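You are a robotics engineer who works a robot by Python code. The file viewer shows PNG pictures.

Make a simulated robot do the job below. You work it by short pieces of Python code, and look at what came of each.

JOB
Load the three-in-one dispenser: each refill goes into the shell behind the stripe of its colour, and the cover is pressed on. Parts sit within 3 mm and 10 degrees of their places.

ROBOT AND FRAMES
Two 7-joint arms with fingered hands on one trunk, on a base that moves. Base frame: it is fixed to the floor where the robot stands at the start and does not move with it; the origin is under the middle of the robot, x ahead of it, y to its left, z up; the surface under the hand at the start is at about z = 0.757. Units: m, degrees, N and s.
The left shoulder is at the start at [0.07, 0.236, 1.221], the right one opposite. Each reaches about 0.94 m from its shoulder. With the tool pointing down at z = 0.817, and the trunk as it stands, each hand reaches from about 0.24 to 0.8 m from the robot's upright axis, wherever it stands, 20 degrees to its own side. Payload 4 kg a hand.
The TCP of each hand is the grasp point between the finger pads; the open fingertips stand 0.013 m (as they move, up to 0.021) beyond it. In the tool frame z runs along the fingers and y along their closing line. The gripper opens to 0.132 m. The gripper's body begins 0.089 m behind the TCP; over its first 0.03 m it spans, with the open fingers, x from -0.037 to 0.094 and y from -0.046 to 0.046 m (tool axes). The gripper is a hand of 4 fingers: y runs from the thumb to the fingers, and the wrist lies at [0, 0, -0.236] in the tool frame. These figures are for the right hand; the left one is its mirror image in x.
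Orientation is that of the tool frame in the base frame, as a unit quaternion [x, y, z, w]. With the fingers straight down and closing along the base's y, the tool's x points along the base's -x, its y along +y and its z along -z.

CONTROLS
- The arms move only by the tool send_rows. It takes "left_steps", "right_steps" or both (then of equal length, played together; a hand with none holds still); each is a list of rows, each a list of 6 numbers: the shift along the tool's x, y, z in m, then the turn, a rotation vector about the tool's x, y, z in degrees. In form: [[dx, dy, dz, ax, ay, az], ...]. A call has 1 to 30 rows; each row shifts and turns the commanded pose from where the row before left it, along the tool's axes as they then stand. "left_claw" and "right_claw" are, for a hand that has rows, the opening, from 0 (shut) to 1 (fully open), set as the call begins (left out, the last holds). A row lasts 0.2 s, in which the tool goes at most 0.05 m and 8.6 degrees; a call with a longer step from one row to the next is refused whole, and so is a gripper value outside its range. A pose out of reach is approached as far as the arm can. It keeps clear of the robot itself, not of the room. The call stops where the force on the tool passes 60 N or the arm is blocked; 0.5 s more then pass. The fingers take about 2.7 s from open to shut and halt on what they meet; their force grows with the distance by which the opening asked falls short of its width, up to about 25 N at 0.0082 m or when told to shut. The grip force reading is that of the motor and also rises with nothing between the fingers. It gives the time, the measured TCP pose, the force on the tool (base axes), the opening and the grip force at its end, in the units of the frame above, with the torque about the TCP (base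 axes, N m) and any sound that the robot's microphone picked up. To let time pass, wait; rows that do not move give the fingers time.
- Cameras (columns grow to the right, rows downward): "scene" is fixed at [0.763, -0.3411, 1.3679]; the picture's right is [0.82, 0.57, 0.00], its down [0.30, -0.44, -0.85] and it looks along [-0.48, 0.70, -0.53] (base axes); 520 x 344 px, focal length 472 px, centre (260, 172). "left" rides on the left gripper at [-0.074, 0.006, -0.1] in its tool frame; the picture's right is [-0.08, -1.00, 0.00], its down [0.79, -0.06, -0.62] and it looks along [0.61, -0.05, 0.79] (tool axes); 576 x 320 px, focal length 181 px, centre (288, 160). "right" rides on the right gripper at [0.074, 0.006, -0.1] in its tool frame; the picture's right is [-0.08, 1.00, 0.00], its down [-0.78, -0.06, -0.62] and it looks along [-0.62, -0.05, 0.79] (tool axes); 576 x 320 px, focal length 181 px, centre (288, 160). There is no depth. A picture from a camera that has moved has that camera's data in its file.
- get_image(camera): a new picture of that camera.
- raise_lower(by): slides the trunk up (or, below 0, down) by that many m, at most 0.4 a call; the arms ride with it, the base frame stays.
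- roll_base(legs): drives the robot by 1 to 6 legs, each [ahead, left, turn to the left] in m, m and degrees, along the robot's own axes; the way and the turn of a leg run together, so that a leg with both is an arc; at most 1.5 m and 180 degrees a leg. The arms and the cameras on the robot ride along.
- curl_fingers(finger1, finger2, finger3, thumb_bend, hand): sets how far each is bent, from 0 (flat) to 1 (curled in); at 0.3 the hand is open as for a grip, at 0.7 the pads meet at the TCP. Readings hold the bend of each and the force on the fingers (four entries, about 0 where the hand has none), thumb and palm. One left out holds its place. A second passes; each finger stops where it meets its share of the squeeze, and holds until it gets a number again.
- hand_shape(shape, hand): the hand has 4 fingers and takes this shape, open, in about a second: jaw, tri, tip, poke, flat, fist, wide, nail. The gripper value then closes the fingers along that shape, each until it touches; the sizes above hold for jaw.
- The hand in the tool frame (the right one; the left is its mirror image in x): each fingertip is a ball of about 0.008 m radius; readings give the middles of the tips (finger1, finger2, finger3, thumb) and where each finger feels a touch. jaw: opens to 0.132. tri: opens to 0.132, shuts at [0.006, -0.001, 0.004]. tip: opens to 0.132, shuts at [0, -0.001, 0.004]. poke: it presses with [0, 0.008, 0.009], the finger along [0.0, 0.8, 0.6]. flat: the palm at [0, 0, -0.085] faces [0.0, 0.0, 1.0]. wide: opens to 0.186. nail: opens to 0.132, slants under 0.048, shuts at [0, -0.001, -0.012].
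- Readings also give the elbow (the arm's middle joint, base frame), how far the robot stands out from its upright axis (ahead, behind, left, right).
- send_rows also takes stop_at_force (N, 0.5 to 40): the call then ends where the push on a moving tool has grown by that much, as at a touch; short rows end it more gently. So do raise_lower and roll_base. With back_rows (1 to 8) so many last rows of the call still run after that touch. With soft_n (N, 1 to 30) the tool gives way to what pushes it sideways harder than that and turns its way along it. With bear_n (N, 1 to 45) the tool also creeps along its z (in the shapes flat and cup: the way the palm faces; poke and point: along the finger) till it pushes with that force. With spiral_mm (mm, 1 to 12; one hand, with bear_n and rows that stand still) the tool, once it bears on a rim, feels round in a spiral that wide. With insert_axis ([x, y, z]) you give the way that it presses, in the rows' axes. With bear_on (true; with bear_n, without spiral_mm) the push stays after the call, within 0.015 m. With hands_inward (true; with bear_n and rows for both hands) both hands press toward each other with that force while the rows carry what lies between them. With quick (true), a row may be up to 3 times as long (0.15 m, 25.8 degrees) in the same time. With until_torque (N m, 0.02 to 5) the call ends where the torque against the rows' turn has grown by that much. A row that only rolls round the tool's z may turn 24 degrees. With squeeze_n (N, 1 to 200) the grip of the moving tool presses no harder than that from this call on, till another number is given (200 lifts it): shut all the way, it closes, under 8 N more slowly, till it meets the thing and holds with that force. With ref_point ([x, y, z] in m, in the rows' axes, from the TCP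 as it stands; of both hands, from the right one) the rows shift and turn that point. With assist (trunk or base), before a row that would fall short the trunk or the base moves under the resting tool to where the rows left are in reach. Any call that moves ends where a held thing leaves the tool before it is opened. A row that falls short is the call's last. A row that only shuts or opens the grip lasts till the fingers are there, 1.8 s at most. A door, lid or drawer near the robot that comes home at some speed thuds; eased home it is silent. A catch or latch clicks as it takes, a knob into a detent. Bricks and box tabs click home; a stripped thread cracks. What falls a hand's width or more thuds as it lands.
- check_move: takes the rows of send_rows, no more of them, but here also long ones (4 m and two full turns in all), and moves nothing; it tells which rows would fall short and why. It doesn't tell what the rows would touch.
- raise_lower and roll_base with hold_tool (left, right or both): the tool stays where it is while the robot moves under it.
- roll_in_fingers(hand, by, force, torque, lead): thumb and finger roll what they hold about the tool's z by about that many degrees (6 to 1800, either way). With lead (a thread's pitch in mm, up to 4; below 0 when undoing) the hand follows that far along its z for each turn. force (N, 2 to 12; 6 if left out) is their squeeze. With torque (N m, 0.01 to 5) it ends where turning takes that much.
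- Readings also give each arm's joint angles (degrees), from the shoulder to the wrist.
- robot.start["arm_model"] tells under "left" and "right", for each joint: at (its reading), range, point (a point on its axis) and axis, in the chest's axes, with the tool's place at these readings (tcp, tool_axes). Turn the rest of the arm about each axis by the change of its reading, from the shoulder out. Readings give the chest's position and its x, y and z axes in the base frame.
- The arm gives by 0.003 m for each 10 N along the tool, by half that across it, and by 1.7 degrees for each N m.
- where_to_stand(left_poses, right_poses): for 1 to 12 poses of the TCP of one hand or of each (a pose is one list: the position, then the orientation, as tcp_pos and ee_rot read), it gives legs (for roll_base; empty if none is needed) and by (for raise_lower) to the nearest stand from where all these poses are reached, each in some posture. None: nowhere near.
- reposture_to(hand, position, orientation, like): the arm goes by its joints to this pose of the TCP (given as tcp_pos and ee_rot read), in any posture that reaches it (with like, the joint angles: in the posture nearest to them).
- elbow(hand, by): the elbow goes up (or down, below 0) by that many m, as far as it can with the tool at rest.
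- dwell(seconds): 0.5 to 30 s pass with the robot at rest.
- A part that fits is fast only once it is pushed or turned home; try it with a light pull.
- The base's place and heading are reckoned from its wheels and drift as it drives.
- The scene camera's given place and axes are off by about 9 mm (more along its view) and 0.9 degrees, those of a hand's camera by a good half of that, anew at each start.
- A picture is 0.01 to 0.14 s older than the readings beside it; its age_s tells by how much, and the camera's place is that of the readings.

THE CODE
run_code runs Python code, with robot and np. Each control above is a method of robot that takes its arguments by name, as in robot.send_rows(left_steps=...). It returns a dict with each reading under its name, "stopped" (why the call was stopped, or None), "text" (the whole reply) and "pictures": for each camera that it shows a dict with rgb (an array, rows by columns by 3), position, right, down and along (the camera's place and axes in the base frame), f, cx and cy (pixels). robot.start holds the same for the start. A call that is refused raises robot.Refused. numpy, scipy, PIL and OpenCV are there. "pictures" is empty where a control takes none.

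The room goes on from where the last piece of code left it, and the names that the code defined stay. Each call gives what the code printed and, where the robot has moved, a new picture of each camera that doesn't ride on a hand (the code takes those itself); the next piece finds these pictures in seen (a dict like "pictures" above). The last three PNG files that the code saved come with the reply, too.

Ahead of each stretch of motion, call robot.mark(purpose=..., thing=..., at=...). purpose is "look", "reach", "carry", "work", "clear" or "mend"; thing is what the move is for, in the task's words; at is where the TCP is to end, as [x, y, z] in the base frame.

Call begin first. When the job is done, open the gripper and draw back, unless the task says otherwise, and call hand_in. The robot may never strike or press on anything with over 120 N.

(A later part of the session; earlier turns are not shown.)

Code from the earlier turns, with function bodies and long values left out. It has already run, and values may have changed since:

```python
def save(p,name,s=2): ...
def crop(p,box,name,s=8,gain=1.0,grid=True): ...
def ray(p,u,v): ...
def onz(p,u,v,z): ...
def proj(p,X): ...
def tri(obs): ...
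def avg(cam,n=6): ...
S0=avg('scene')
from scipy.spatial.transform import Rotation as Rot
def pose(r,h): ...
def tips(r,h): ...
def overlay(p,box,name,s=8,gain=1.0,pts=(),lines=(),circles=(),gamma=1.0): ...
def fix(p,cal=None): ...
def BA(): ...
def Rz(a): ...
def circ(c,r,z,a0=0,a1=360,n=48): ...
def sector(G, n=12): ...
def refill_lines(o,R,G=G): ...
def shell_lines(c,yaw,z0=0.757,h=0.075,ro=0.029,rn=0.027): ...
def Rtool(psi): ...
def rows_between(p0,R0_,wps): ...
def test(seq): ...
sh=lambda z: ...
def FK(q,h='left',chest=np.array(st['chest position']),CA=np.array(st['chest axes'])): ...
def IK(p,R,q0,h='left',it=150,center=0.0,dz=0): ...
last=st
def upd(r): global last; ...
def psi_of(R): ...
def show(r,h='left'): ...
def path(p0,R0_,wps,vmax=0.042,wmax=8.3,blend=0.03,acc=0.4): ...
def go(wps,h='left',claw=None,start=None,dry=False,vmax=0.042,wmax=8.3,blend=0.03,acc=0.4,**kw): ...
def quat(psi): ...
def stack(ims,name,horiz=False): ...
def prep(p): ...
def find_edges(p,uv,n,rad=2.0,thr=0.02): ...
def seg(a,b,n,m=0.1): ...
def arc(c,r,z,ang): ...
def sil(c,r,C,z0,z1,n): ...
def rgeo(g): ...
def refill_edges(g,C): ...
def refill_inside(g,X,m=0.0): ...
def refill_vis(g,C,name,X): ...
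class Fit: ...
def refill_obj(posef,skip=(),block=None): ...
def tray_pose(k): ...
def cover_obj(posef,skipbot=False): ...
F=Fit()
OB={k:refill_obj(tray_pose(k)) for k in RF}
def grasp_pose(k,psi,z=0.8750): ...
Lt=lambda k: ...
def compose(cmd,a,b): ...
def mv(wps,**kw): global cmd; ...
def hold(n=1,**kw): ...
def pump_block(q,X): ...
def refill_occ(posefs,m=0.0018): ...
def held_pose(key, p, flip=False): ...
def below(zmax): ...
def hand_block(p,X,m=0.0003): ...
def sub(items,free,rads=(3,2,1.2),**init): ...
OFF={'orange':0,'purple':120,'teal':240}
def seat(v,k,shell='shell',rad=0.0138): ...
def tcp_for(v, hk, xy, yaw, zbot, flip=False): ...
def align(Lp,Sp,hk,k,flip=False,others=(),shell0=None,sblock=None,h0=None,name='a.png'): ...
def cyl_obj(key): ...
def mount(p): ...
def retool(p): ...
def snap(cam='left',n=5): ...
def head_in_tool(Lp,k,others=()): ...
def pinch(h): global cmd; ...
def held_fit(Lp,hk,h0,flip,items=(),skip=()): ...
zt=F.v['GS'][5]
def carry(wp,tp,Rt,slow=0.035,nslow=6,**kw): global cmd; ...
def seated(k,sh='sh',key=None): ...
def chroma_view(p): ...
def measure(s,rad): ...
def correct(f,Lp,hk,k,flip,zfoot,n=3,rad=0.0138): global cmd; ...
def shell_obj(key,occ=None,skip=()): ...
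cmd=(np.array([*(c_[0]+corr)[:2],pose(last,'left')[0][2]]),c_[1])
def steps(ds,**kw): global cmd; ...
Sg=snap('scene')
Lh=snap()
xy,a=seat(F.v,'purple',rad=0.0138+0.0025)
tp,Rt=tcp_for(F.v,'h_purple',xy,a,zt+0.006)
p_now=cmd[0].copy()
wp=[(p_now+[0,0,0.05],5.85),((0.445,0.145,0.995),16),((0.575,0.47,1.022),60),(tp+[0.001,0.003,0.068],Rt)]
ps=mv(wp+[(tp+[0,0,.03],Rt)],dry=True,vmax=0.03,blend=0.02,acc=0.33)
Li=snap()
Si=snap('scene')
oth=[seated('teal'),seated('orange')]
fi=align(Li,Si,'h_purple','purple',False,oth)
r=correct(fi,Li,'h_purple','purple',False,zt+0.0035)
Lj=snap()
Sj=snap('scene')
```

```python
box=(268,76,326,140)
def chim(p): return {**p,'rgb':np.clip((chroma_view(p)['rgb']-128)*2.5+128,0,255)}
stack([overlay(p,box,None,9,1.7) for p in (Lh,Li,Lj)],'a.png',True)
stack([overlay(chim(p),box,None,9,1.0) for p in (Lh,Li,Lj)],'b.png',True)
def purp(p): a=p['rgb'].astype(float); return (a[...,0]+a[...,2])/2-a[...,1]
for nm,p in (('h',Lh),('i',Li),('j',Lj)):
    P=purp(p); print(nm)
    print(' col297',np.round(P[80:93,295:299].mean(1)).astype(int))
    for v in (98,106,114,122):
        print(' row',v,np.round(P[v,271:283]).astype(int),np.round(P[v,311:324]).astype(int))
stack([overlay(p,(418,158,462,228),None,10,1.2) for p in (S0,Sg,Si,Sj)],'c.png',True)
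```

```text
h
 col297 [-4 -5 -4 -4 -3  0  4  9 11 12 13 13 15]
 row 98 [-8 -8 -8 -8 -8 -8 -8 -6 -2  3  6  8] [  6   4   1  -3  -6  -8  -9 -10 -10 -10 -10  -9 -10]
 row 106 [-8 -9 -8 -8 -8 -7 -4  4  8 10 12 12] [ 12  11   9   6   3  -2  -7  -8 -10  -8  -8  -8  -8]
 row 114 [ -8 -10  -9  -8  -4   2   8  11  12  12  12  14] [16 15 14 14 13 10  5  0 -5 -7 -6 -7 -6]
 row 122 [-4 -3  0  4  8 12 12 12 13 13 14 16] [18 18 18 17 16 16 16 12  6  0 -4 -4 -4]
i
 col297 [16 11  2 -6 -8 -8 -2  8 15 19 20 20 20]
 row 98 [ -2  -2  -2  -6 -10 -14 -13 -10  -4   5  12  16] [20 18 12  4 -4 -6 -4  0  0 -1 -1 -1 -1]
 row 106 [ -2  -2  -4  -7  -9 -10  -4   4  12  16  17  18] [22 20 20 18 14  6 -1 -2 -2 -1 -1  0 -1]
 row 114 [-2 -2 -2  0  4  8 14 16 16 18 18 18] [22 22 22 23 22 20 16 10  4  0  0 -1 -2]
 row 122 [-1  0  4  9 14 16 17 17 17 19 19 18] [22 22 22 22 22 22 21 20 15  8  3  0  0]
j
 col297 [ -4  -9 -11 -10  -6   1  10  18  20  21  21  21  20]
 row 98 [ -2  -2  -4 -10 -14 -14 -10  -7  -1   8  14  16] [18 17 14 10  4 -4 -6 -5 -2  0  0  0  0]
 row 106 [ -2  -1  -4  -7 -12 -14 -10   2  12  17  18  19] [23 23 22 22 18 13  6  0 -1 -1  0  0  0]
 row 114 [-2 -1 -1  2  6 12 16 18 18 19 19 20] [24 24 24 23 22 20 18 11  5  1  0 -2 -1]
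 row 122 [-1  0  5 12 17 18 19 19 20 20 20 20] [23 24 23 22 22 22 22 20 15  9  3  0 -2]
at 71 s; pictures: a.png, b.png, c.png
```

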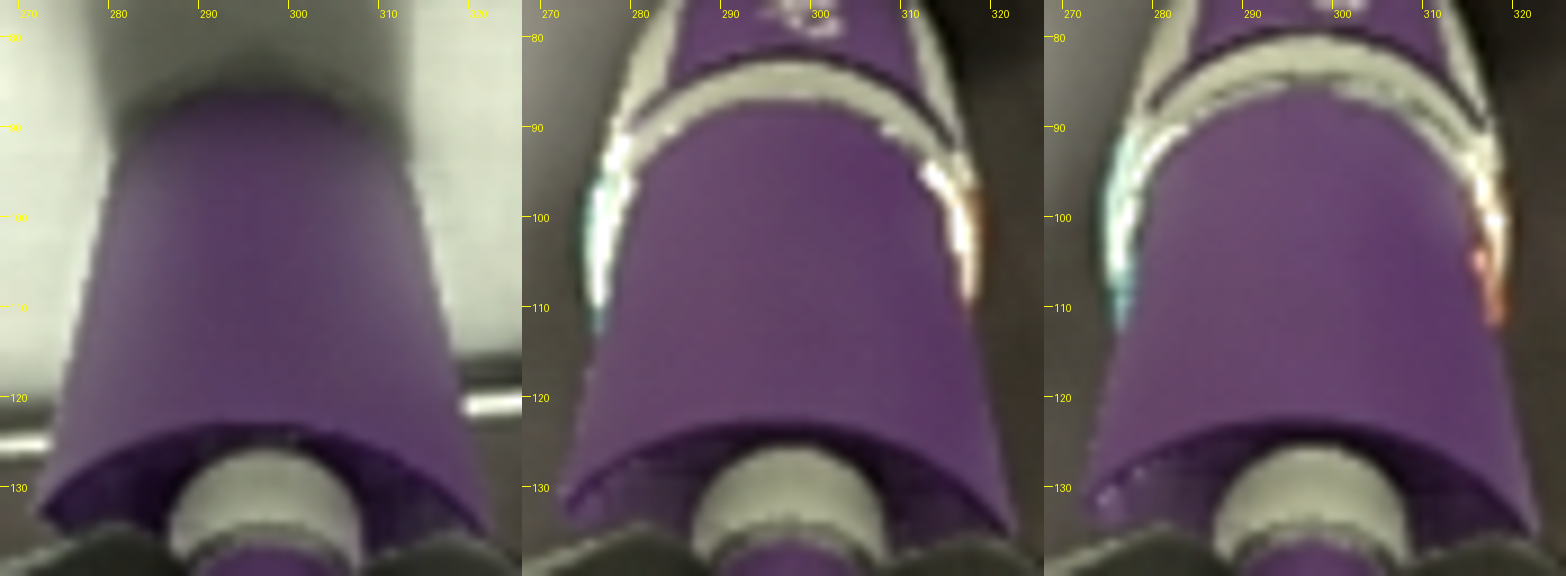

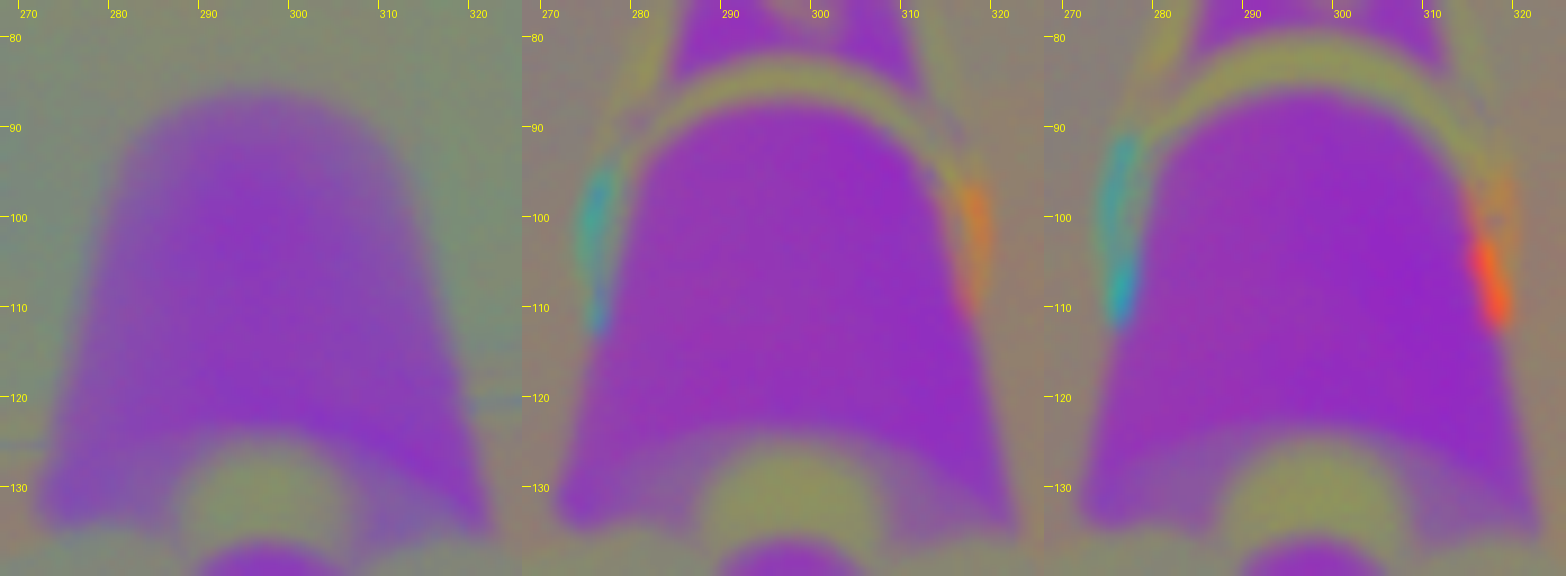

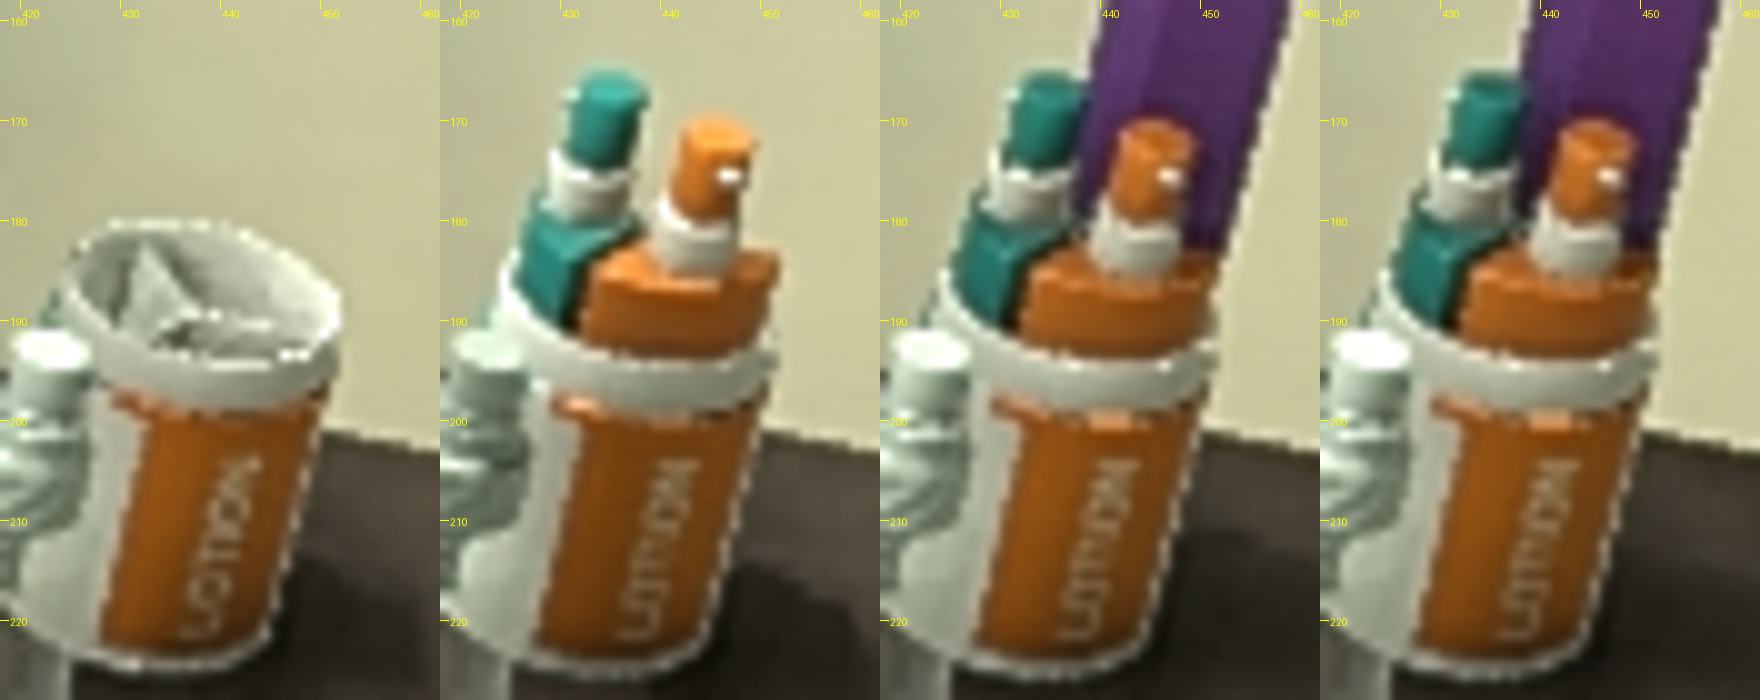

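```python
r=steps([[0,0,-.0015]]*9,stop_at_force=3.0); print(r.get('left_touch'))
Lk=snap(); Sk=snap('scene')
stack([overlay(fix(Lk),(250,55,345,175),None,8,1.6),overlay(fix(Sk),(400,110,470,230),None,8,1.2)],'a.png',True)
```

```text
t 73.3 stopped None | tcp [0.6024 0.5442 0.9369] psi 70.5 z [-0.0389  0.0239 -0.999 ] | F [0.1, 0.3, -0.6] T [0.0, 0.01, 0.0] | w 0.0103 gf 13.9 q [98.3, 43.3, -130.0, 47.0, -70.0, 26.1, -103.6]
[None, [-0.0005, 0.0059, 0.0046], None, [0.0001, -0.0065, 0.0034]]
at 73 s; pictures: scene, a.png
```

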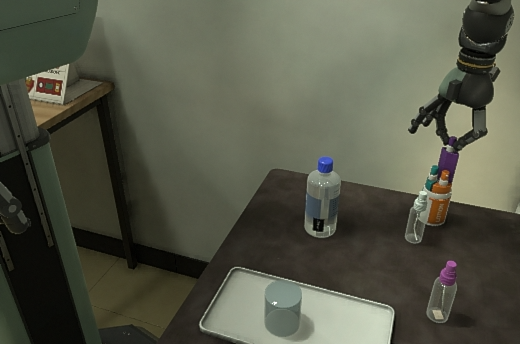

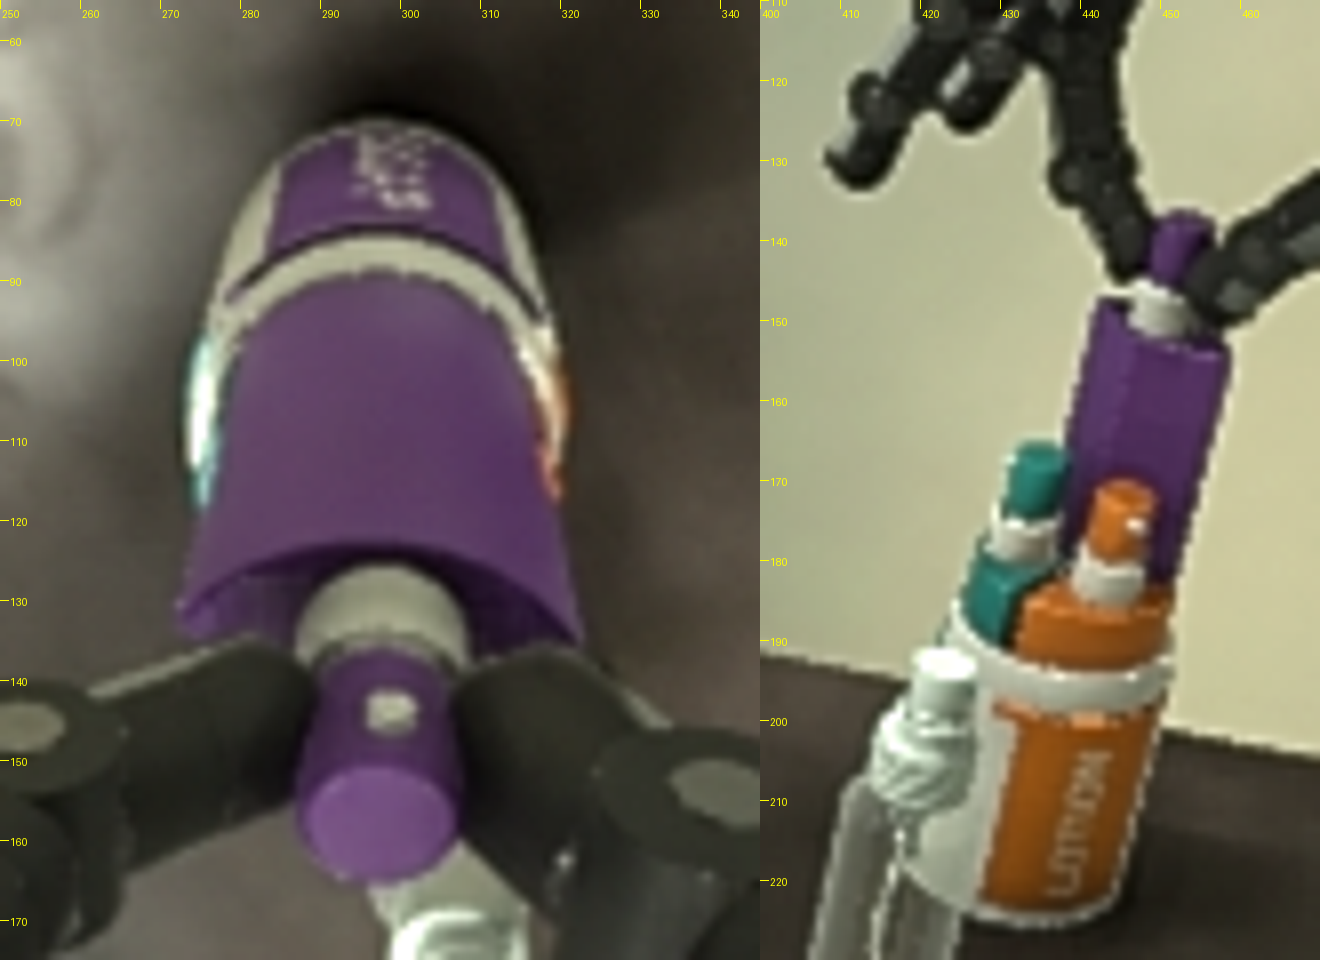

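```python
z=pose(last,'left')[0][2]; D=z-0.8765; n=12
r=steps([[0,0,-D/n]]*n+[[0,0,-.0012]]*7,stop_at_force=2.5); print(r.get('left_touch'),r['left_fingertips'])
Lm=snap(); Sm=snap('scene')
stack([overlay(fix(Lm),(245,65,350,185),None,8,1.6),overlay(fix(Sm),(395,140,475,240),None,9,1.2)],'a.png',True)
```

```text
t 77.4 stopped stopped in row 18 (left hand): the force on the tool changed by as much as was asked; the commanded pose now lies on the row's line, as far along as the tool got | tcp [0.6013 0.5426 0.8723] psi 70.5 z [-0.0389  0.0239 -0.999 ] | F [0.5, 0.7, 1.6] T [-0.01, 0.01, 0.0] | w 0.0105 gf 13.4 q [89.6, 40.7, -129.3, 41.5, -63.5, 27.1, -102.3]
[None, [-0.0012, 0.0059, 0.0046], None, [0.0004, -0.0073, 0.0029]] [[-0.0224, 0.0814, 0.0022], [0.0001, 0.0115, 0.0055], [0.0229, 0.0768, 0.0035], [-0.0006, -0.0146, 0.0035]]
at 77 s; pictures: scene, a.png
```

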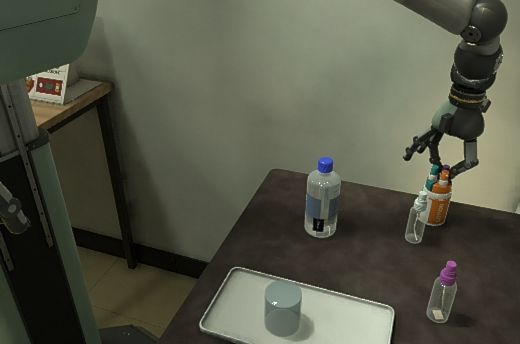

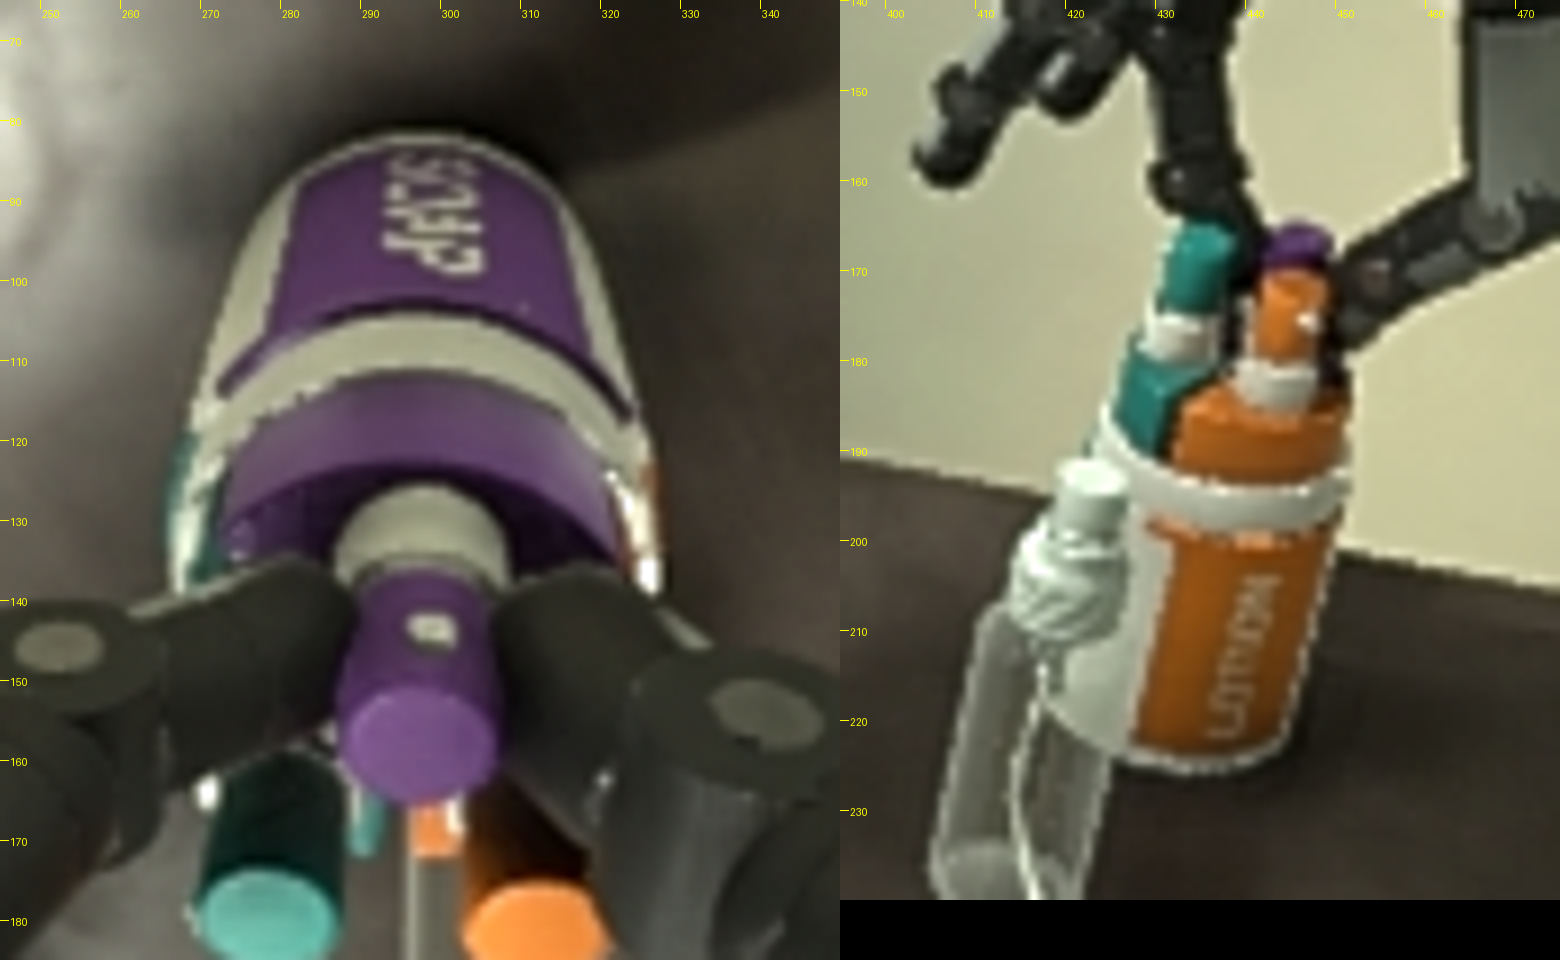

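```python
p_now=cmd[0].copy(); psi_c=25.0; cov=F.v['cover'].copy(); Rc=Rtool(psi_c)
tg=np.array([cov[0],cov[1],cov[2]-0.018])+Rc[:,1]*0.001
wp=[(p_now+[0,0,0.055],cmd[1]),((0.59,0.47,0.975),62),((0.515,0.18,0.945),30),(tg+[0,0,0.075],psi_c),(tg,psi_c)]
ps=mv(wp,dry=True,vmax=0.035,blend=0.025,acc=0.3)
print([(*np.round(p,3).tolist(),round(psi_of(R))) for p,R in ps])
robot.mark(purpose='clear',thing='purple refill',at=[float(x) for x in p_now+[0,0,0.055]])
r=upd(robot.hand_shape(shape='jaw',hand='left')); show(r); print(r['left_fingertips'])
Ln=snap(); Sn=snap('scene')
stack([overlay(fix(Ln),(245,65,350,200),None,7,1.6),overlay(fix(Sn),(395,140,475,240),None,9,1.2)],'a.png',True)
```

```text
20 rows; every row is in reach
left fingertips at the last pose, as now bent (base frame): [[0.48, 0.194, 0.803], [0.489, 0.121, 0.801], [0.44, 0.171, 0.802], [0.499, 0.099, 0.803]]
[(0.603, 0.544, 0.883, 70), (0.603, 0.544, 0.904, 70), (0.602, 0.535, 0.93, 70), (0.597, 0.508, 0.95, 66), (0.591, 0.479, 0.968, 63), (0.584, 0.447, 0.973, 59), (0.575, 0.413, 0.969, 56), (0.567, 0.38, 0.966, 52), (0.558, 0.346, 0.962, 48), (0.549, 0.312, 0.959, 45), (0.541, 0.279, 0.955, 41), (0.532, 0.245, 0.952, 37), (0.523, 0.211, 0.948, 33), (0.515, 0.18, 0.941, 30), (0.507, 0.153, 0.92, 28), (0.499, 0.129, 0.897, 26), (0.494, 0.113, 0.869, 25), (0.494, 0.112, 0.838, 25), (0.494, 0.112, 0.818, 25), (0.494, 0.112, 0.807, 25)]
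t 78.3 stopped None | tcp [0.6017 0.5428 0.8718] psi 70.4 z [-0.0389  0.024  -0.999 ] | F [0.8, -0.2, -1.2] T [-0.01, 0.03, -0.01] | w 0.1319 gf 0.2 q [89.5, 40.5, -129.4, 41.2, -63.5, 27.4, -102.4]
[[-0.0228, 0.0733, 0.004], [0.0001, 0.0693, 0.0075], [0.0229, 0.0729, 0.0047], [-0.0003, -0.0692, 0.0062]]
at 78 s; pictures: scene, a.png
```

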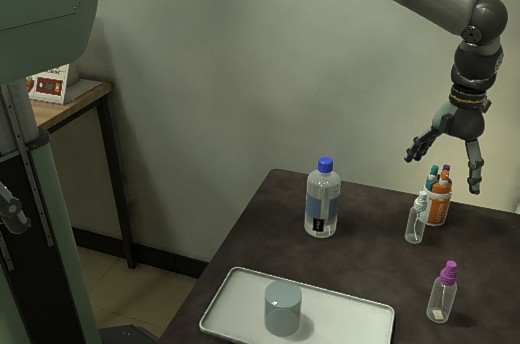

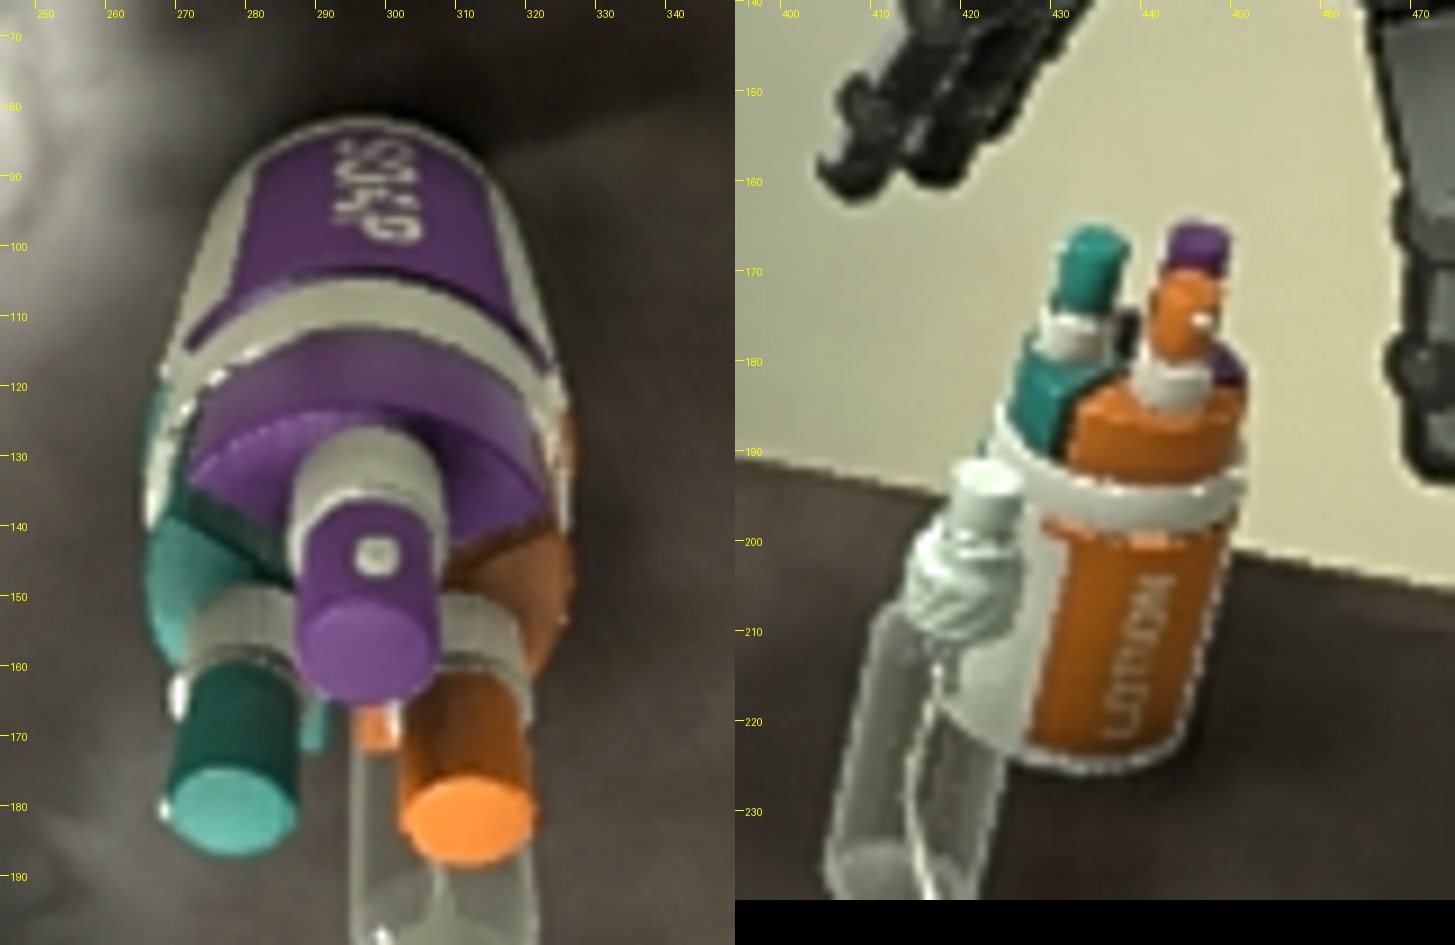

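```python
def check_seats(Lp,Sp,name='a.png'):
    f=Fit(); f.v={a:x.copy() for a,x in F.v.items()}; f.prior=dict(F.prior)
    f.par('sh',fi.v['sh'],[.0015,.0015,1.0]); f.par('img_'+Sp['id'],np.zeros(6),[.0008,.0008,.0005,1e-5,1e-5,1e-5])
    ps={k:seated(k,key='d_'+k) for k in OFF}
    for k in OFF: f.par('d_'+k,[0,0,0,0],[.001,.001,.003,3])
    SHo=shell_obj('sh',refill_occ(list(ps.values()),0.001),skip=('rimin',)); f.items=[(Lp,SHo),(Sp,SHo)]
    for k in OFF:
        blk=refill_occ([ps[j] for j in OFF if j!=k],0.0008)
        O=refill_obj(ps[k],block=lambda q,X,blk=blk:blk(f.v,q,X)|(X[:,2]<0.84)); f.items+=[(Lp,O),(Sp,O)]
    f.solve(free=['sh','img_'+Sp['id']]+['d_'+k for k in OFF],rads=(2.2,1.5,1.2))
    stack([f.draw(Lp,sc=8,gain=1.5),f.draw(Sp,sc=11)],name,True); return f
fn=check_seats(Ln,Sn)
robot.mark(purpose='reach',thing='cover',at=[float(x) for x in tg])
r=mv(wp,vmax=0.035,blend=0.025,acc=0.3,claw=0.64); print(r['left_fingertips'])
Lo=snap(); So=snap('scene')
f=Fit(); f.v={a:x.copy() for a,x in F.v.items()}; f.prior=dict(F.prior); f.par('cover',F.v['cover'],[.002,.002,.0006]); f.items=[(Lo,OB['cover'])]; f.solve(free=['cover'],rads=(3,2,1.2))
tpo,Ro_=Lo['tool']; hc=(f.v['cover']-tpo)@Ro_; print('cover top in tool',hc*1e3)
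f.draw(Lo,box=(200,70,400,230),sc=6,gain=1.2).save('b.png')
```

```text
sh [  0.5986   0.5295 -48.3636] +- [0.0001 0.0001 0.3197]
d_orange [ 0.0005  0.0004 -0.0014 -0.9873] +- [0.0001 0.0002 0.0002 0.6134]
d_purple [ 0.0005 -0.0002 -0.0012 -0.319 ] +- [0.0001 0.0001 0.0002 0.5002]
d_teal [-0.0001 -0.0002 -0.0009  0.1822] +- [0.0001 0.0002 0.0002 0.5378]
t 83.3 stopped None | tcp [0.4908 0.11   0.8059] psi 25.3 z [ 0.  0. -1.] | F [-1.0, -0.5, 0.0] T [-0.04, 0.01, 0.04] | w 0.0846 gf 0.0 q [85.5, 21.9, -118.1, 93.6, -60.3, -6.1, -83.7]
[[-0.0229, 0.0508, 0.0054], [0.0002, 0.0501, 0.0056], [0.0232, 0.0496, 0.0056], [0.0004, -0.0515, 0.0036]]
cover [0.4964 0.1114 0.8254] +- [0.0001 0.0001 0.0001]
cover top in tool [ -3.7916  -1.4528 -19.2273]
at 83 s; pictures: scene, a.png, b.png
```

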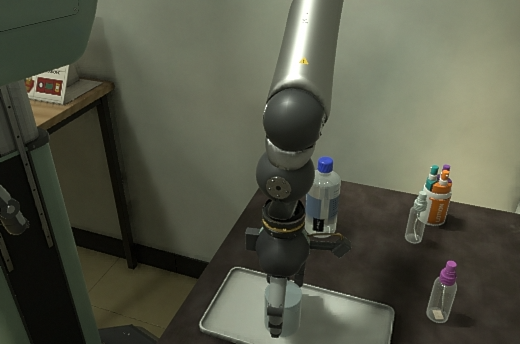

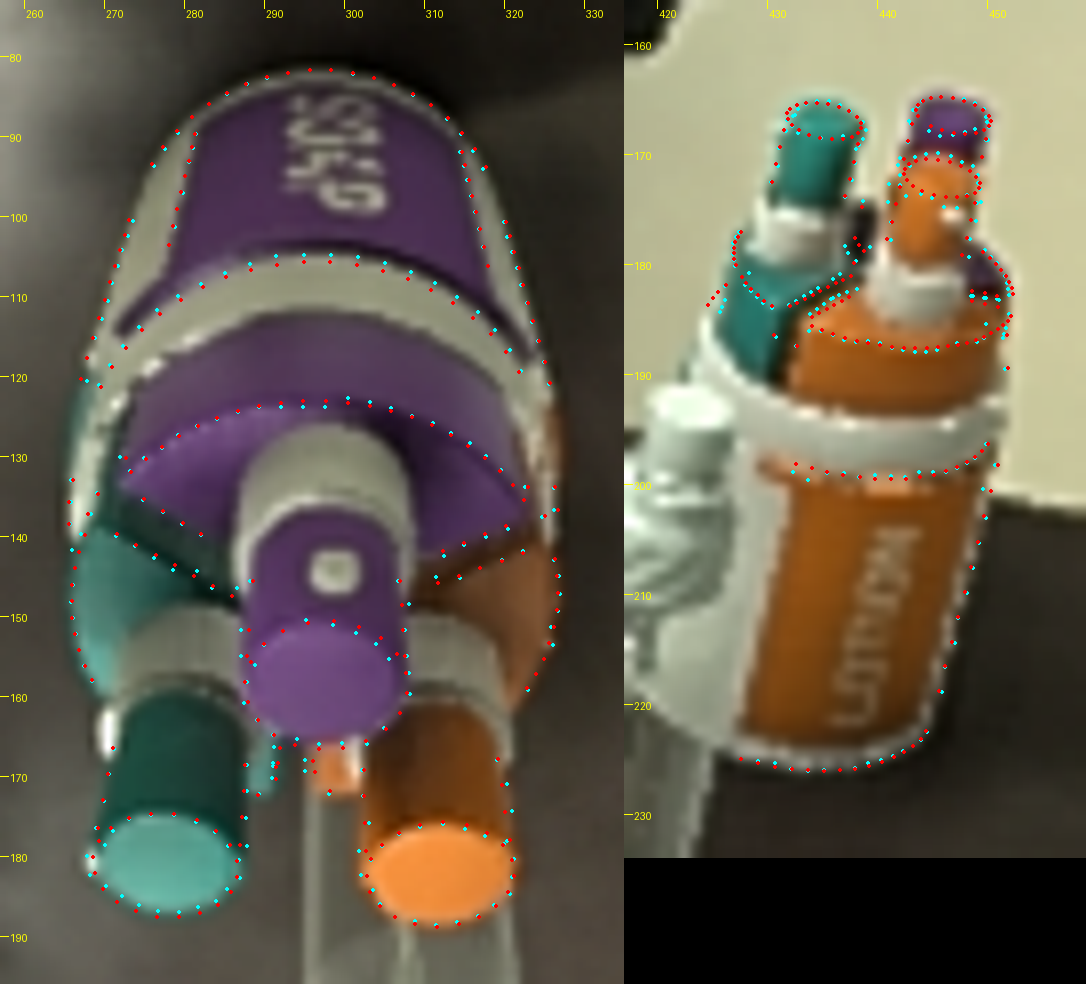

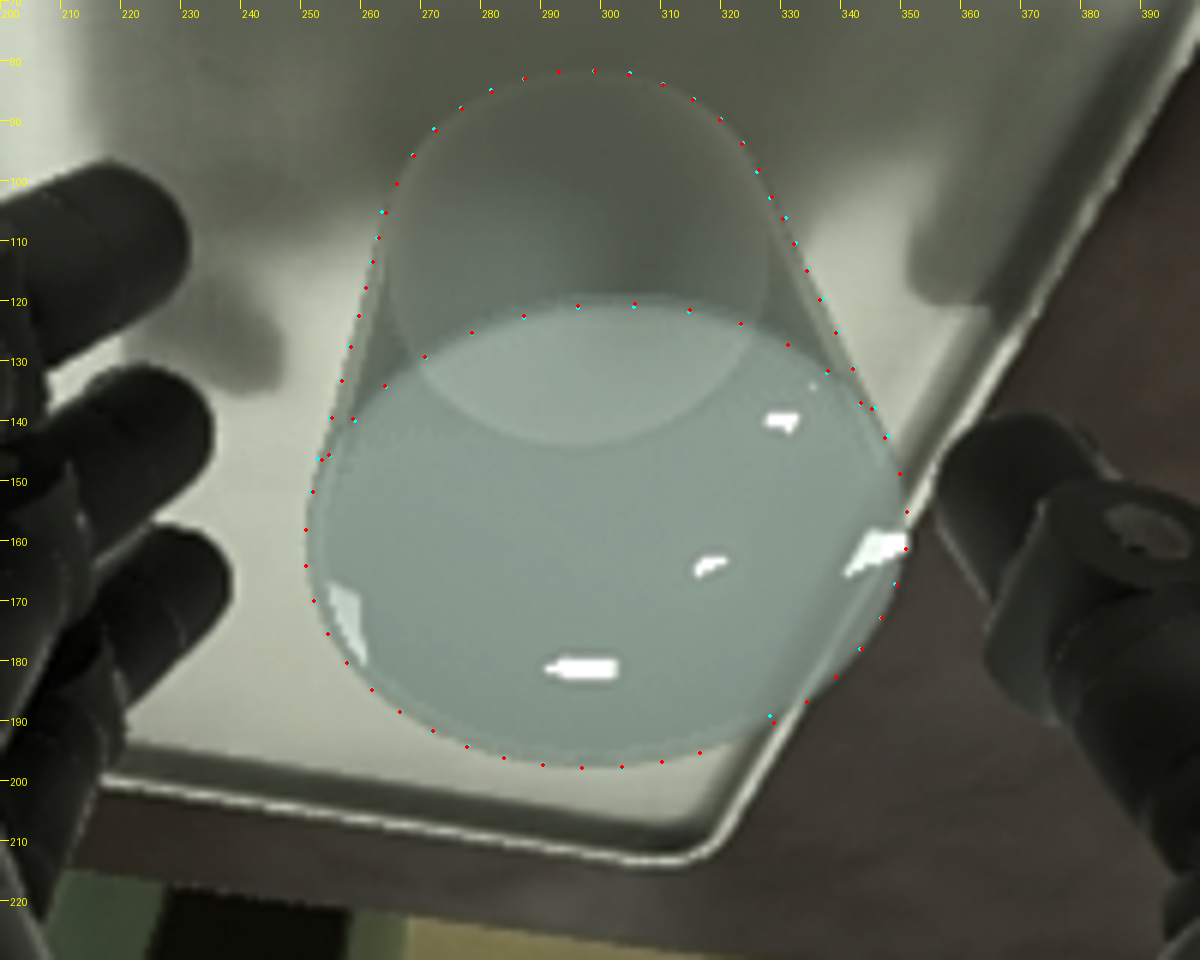

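```python
pm,Rm=pose(last,'left'); cmd=((pm+Lo['tool'][0])/2,Rm); print(pm,Lo['tool'][0])
d=np.array([hc[0]-0.0005,hc[1]+0.0008,0.0])
r=upd(robot.send_rows(left_steps=[[float(x) for x in d]+[0,0,0]]+[[0]*6]*7,left_claw=0.0,squeeze_n=16)); show(r); cmd=(cmd[0]+cmd[1]@d,cmd[1])
print(r['left_fingertips'],r['left_finger forces'],r.get('left_touch'))
Lq=snap(); 
def cover_held(key,p):
    tp_,Rt_=p['tool']; Rh=Rt_@np.diag([-1.,1,-1])
    def f(v):
        h=v[key]; return tp_+Rh@h[:3],Rh@Rot.from_rotvec(np.radians([h[3],h[4],0])).as_matrix()
    return f
F.par('h_cover',[-.0005,-.001,.0192,0,0],[.002,.002,.001,3,3]); CO=cover_obj(cover_held('h_cover',Lq))
f=sub([(Lq,CO)],['h_cover'],rads=(4,2.5,1.2)); F.v['h_cover']=f.v['h_cover'].copy()
f.draw(Lq,box=(200,70,400,230),sc=6,gain=1.2).save('a.png')
```

```text
[0.4908 0.11   0.8059] [0.4924 0.1111 0.8062]
t 85.3 stopped None | tcp [0.4958 0.1122 0.8069] psi 25.2 z [ 0.  0. -1.] | F [0.0, 0.1, 0.9] T [0.01, 0.01, -0.01] | w 0.0509 gf 0.1 q [85.6, 22.0, -118.1, 92.6, -60.3, -5.5, -84.5]
[[-0.0239, 0.0245, 0.0045], [0.0002, 0.0322, 0.0059], [0.0228, 0.0262, 0.0053], [0.0004, -0.0412, 0.0029]] [0.0, 0.3, 0.4, 0.0, 0.7, 0.1] [None, [0.0003, 0.0256, 0.0059], [0.019, 0.02, 0.005], [0.0013, -0.0331, 0.003]]
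h_cover [-0.0023 -0.004   0.0193 -0.542  -0.4185] +- [0.0001 0.0001 0.0001 0.1362 0.0874]
at 85 s; pictures: scene, a.png
```

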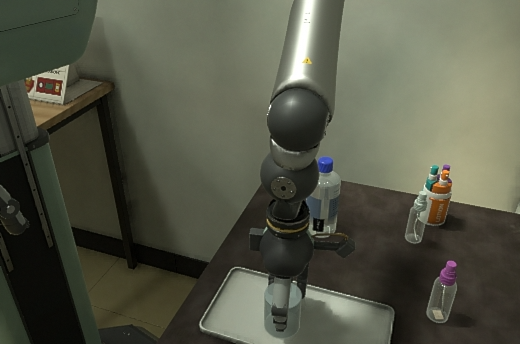

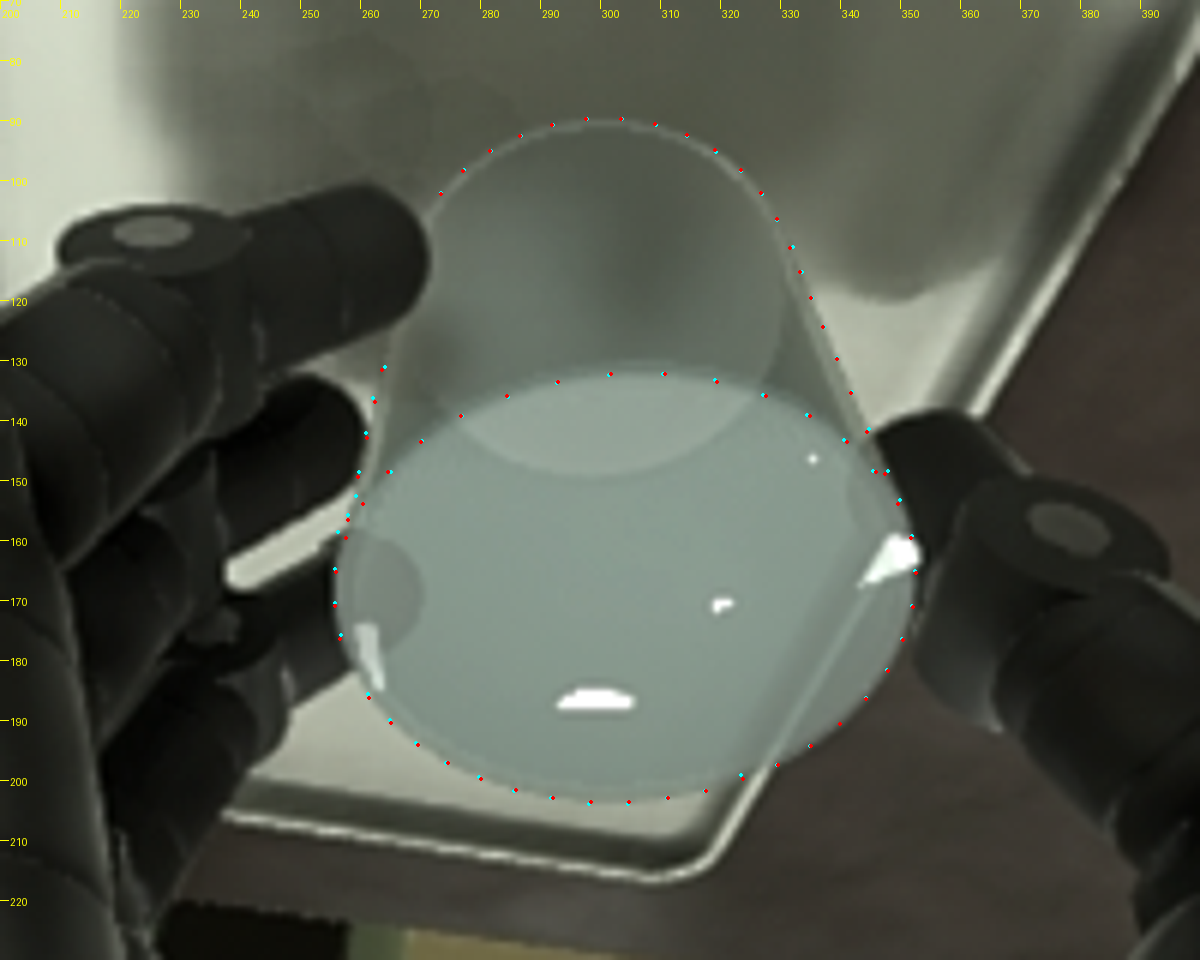

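```python
r=hold(1,left_claw=0.0,squeeze_n=16); print(r['left_fingertips'],r['left_finger forces'],r.get('left_touch'))
Lq=snap(); CO=cover_obj(cover_held('h_cover',Lq))
f=sub([(Lq,CO)],['h_cover'],rads=(4,2.5,1.2)); F.v['h_cover']=f.v['h_cover'].copy()
f.draw(Lq,box=(200,70,400,230),sc=6,gain=1.2).save('a.png')
```

```text
t 86.0 stopped None | tcp [0.4959 0.1121 0.8068] psi 25.2 z [ 0.  0. -1.] | F [0.1, 0.0, -1.4] T [-0.03, 0.01, 0.02] | w 0.0478 gf 15.9 q [85.6, 21.9, -118.1, 92.6, -60.3, -5.5, -84.5]
[[-0.0237, 0.0201, 0.0047], [-0.0003, 0.0311, 0.0047], [0.023, 0.0236, 0.0047], [0.0004, -0.0412, 0.0029]] [2.0, 2.1, 2.6, 0.0, 6.8, 0.0] [[-0.019, 0.0144, 0.0053], [0.0015, 0.0242, 0.0051], [0.0187, 0.0183, 0.0047], [0.0013, -0.0325, 0.0031]]
h_cover [-0.0025 -0.005   0.0196 -0.1991 -0.6358] +- [0.0001 0.0001 0.0001 0.1372 0.0869]
at 86 s; pictures: scene, a.png
```

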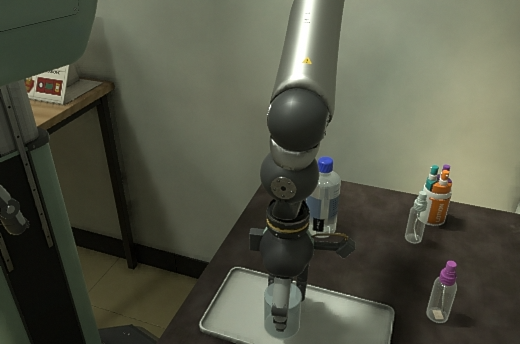

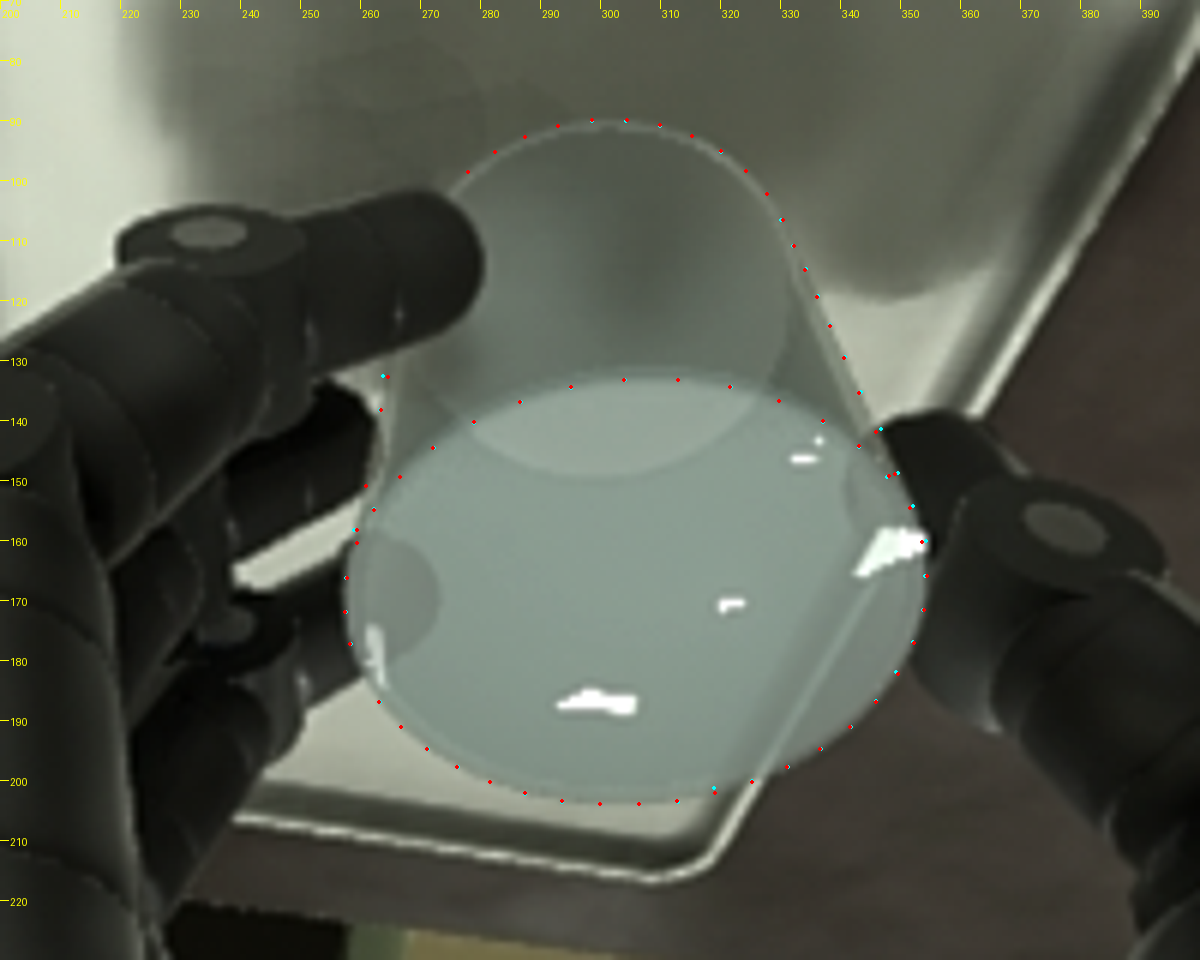

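```python
def cover_tcp(v,xy,zbot,psi):
    h=v['h_cover']; Rrel=Rot.from_rotvec(np.radians([h[3],h[4],0])).as_matrix(); Rh=Rz(psi)@Rrel.T
    return np.array([*xy,zbot+v['GC'][1]])-Rh@h[:3],Rh@np.diag([-1.,1,-1])
sh_xy=np.array([0.5986,0.5305])
tp,Rt=cover_tcp(F.v,sh_xy,0.888,25); print(tp,Rt[:,2])
p_now=cmd[0].copy()
wp=[(p_now+[0,0,0.05],25.2),((0.52,0.19,0.93),25),((0.575,0.40,0.962),25),(tp+[0,0,0.028],Rt),(tp,Rt)]
ps=mv(wp,dry=True,vmax=0.035,blend=0.02,acc=0.3)
print([(*np.round(p,3).tolist(),round(psi_of(R))) for p,R in ps])
robot.mark(purpose='carry',thing='cover',at=[float(tp[0]),float(tp[1]),0.868])
r=mv(wp,vmax=0.035,blend=0.02,acc=0.3); print(r['left_fingertips'],r['left_finger forces'])
Lr=snap(); Sr=snap('scene')
stack([overlay(fix(Lr),(240,55,370,215),None,7,1.4),overlay(fix(Sr),(400,110,480,235),None,9,1.2)],'a.png',True)
```

```text
[0.5985 0.5361 0.9338] [-0.0115 -0.0015 -0.9999]
18 rows; every row is in reach
left fingertips at the last pose, as now bent (base frame): [[0.615, 0.564, 0.929], [0.589, 0.564, 0.929], [0.572, 0.547, 0.929], [0.619, 0.499, 0.931]]
[(0.496, 0.112, 0.817, 25), (0.496, 0.112, 0.838, 25), (0.499, 0.121, 0.865, 25), (0.506, 0.146, 0.888, 25), (0.514, 0.171, 0.912, 25), (0.522, 0.198, 0.93, 25), (0.531, 0.231, 0.936, 25), (0.539, 0.264, 0.941, 25), (0.548, 0.298, 0.946, 25), (0.557, 0.331, 0.952, 25), (0.566, 0.365, 0.957, 25), (0.574, 0.398, 0.961, 25), (0.581, 0.433, 0.962, 25), (0.587, 0.467, 0.962, 25), (0.593, 0.502, 0.962, 25), (0.597, 0.529, 0.958, 25), (0.598, 0.536, 0.944, 25), (0.598, 0.536, 0.934, 25)]
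t 90.7 stopped None | tcp [0.6023 0.5348 0.9327] psi 24.7 z [-0.0121 -0.0006 -0.9999] | F [-0.8, 0.2, 0.6] T [0.0, -0.02, -0.03] | w 0.046 gf 16.4 q [99.9, 45.8, -130.3, 52.0, -67.3, 25.5, -146.4]
[[-0.0228, 0.0186, 0.0049], [-0.0001, 0.0301, 0.0045], [0.023, 0.0236, 0.0047], [-0.0008, -0.0399, 0.0031]] [5.0, 4.8, 6.1, 0.0, 14.8, 0.1]
at 91 s; pictures: scene, a.png
```

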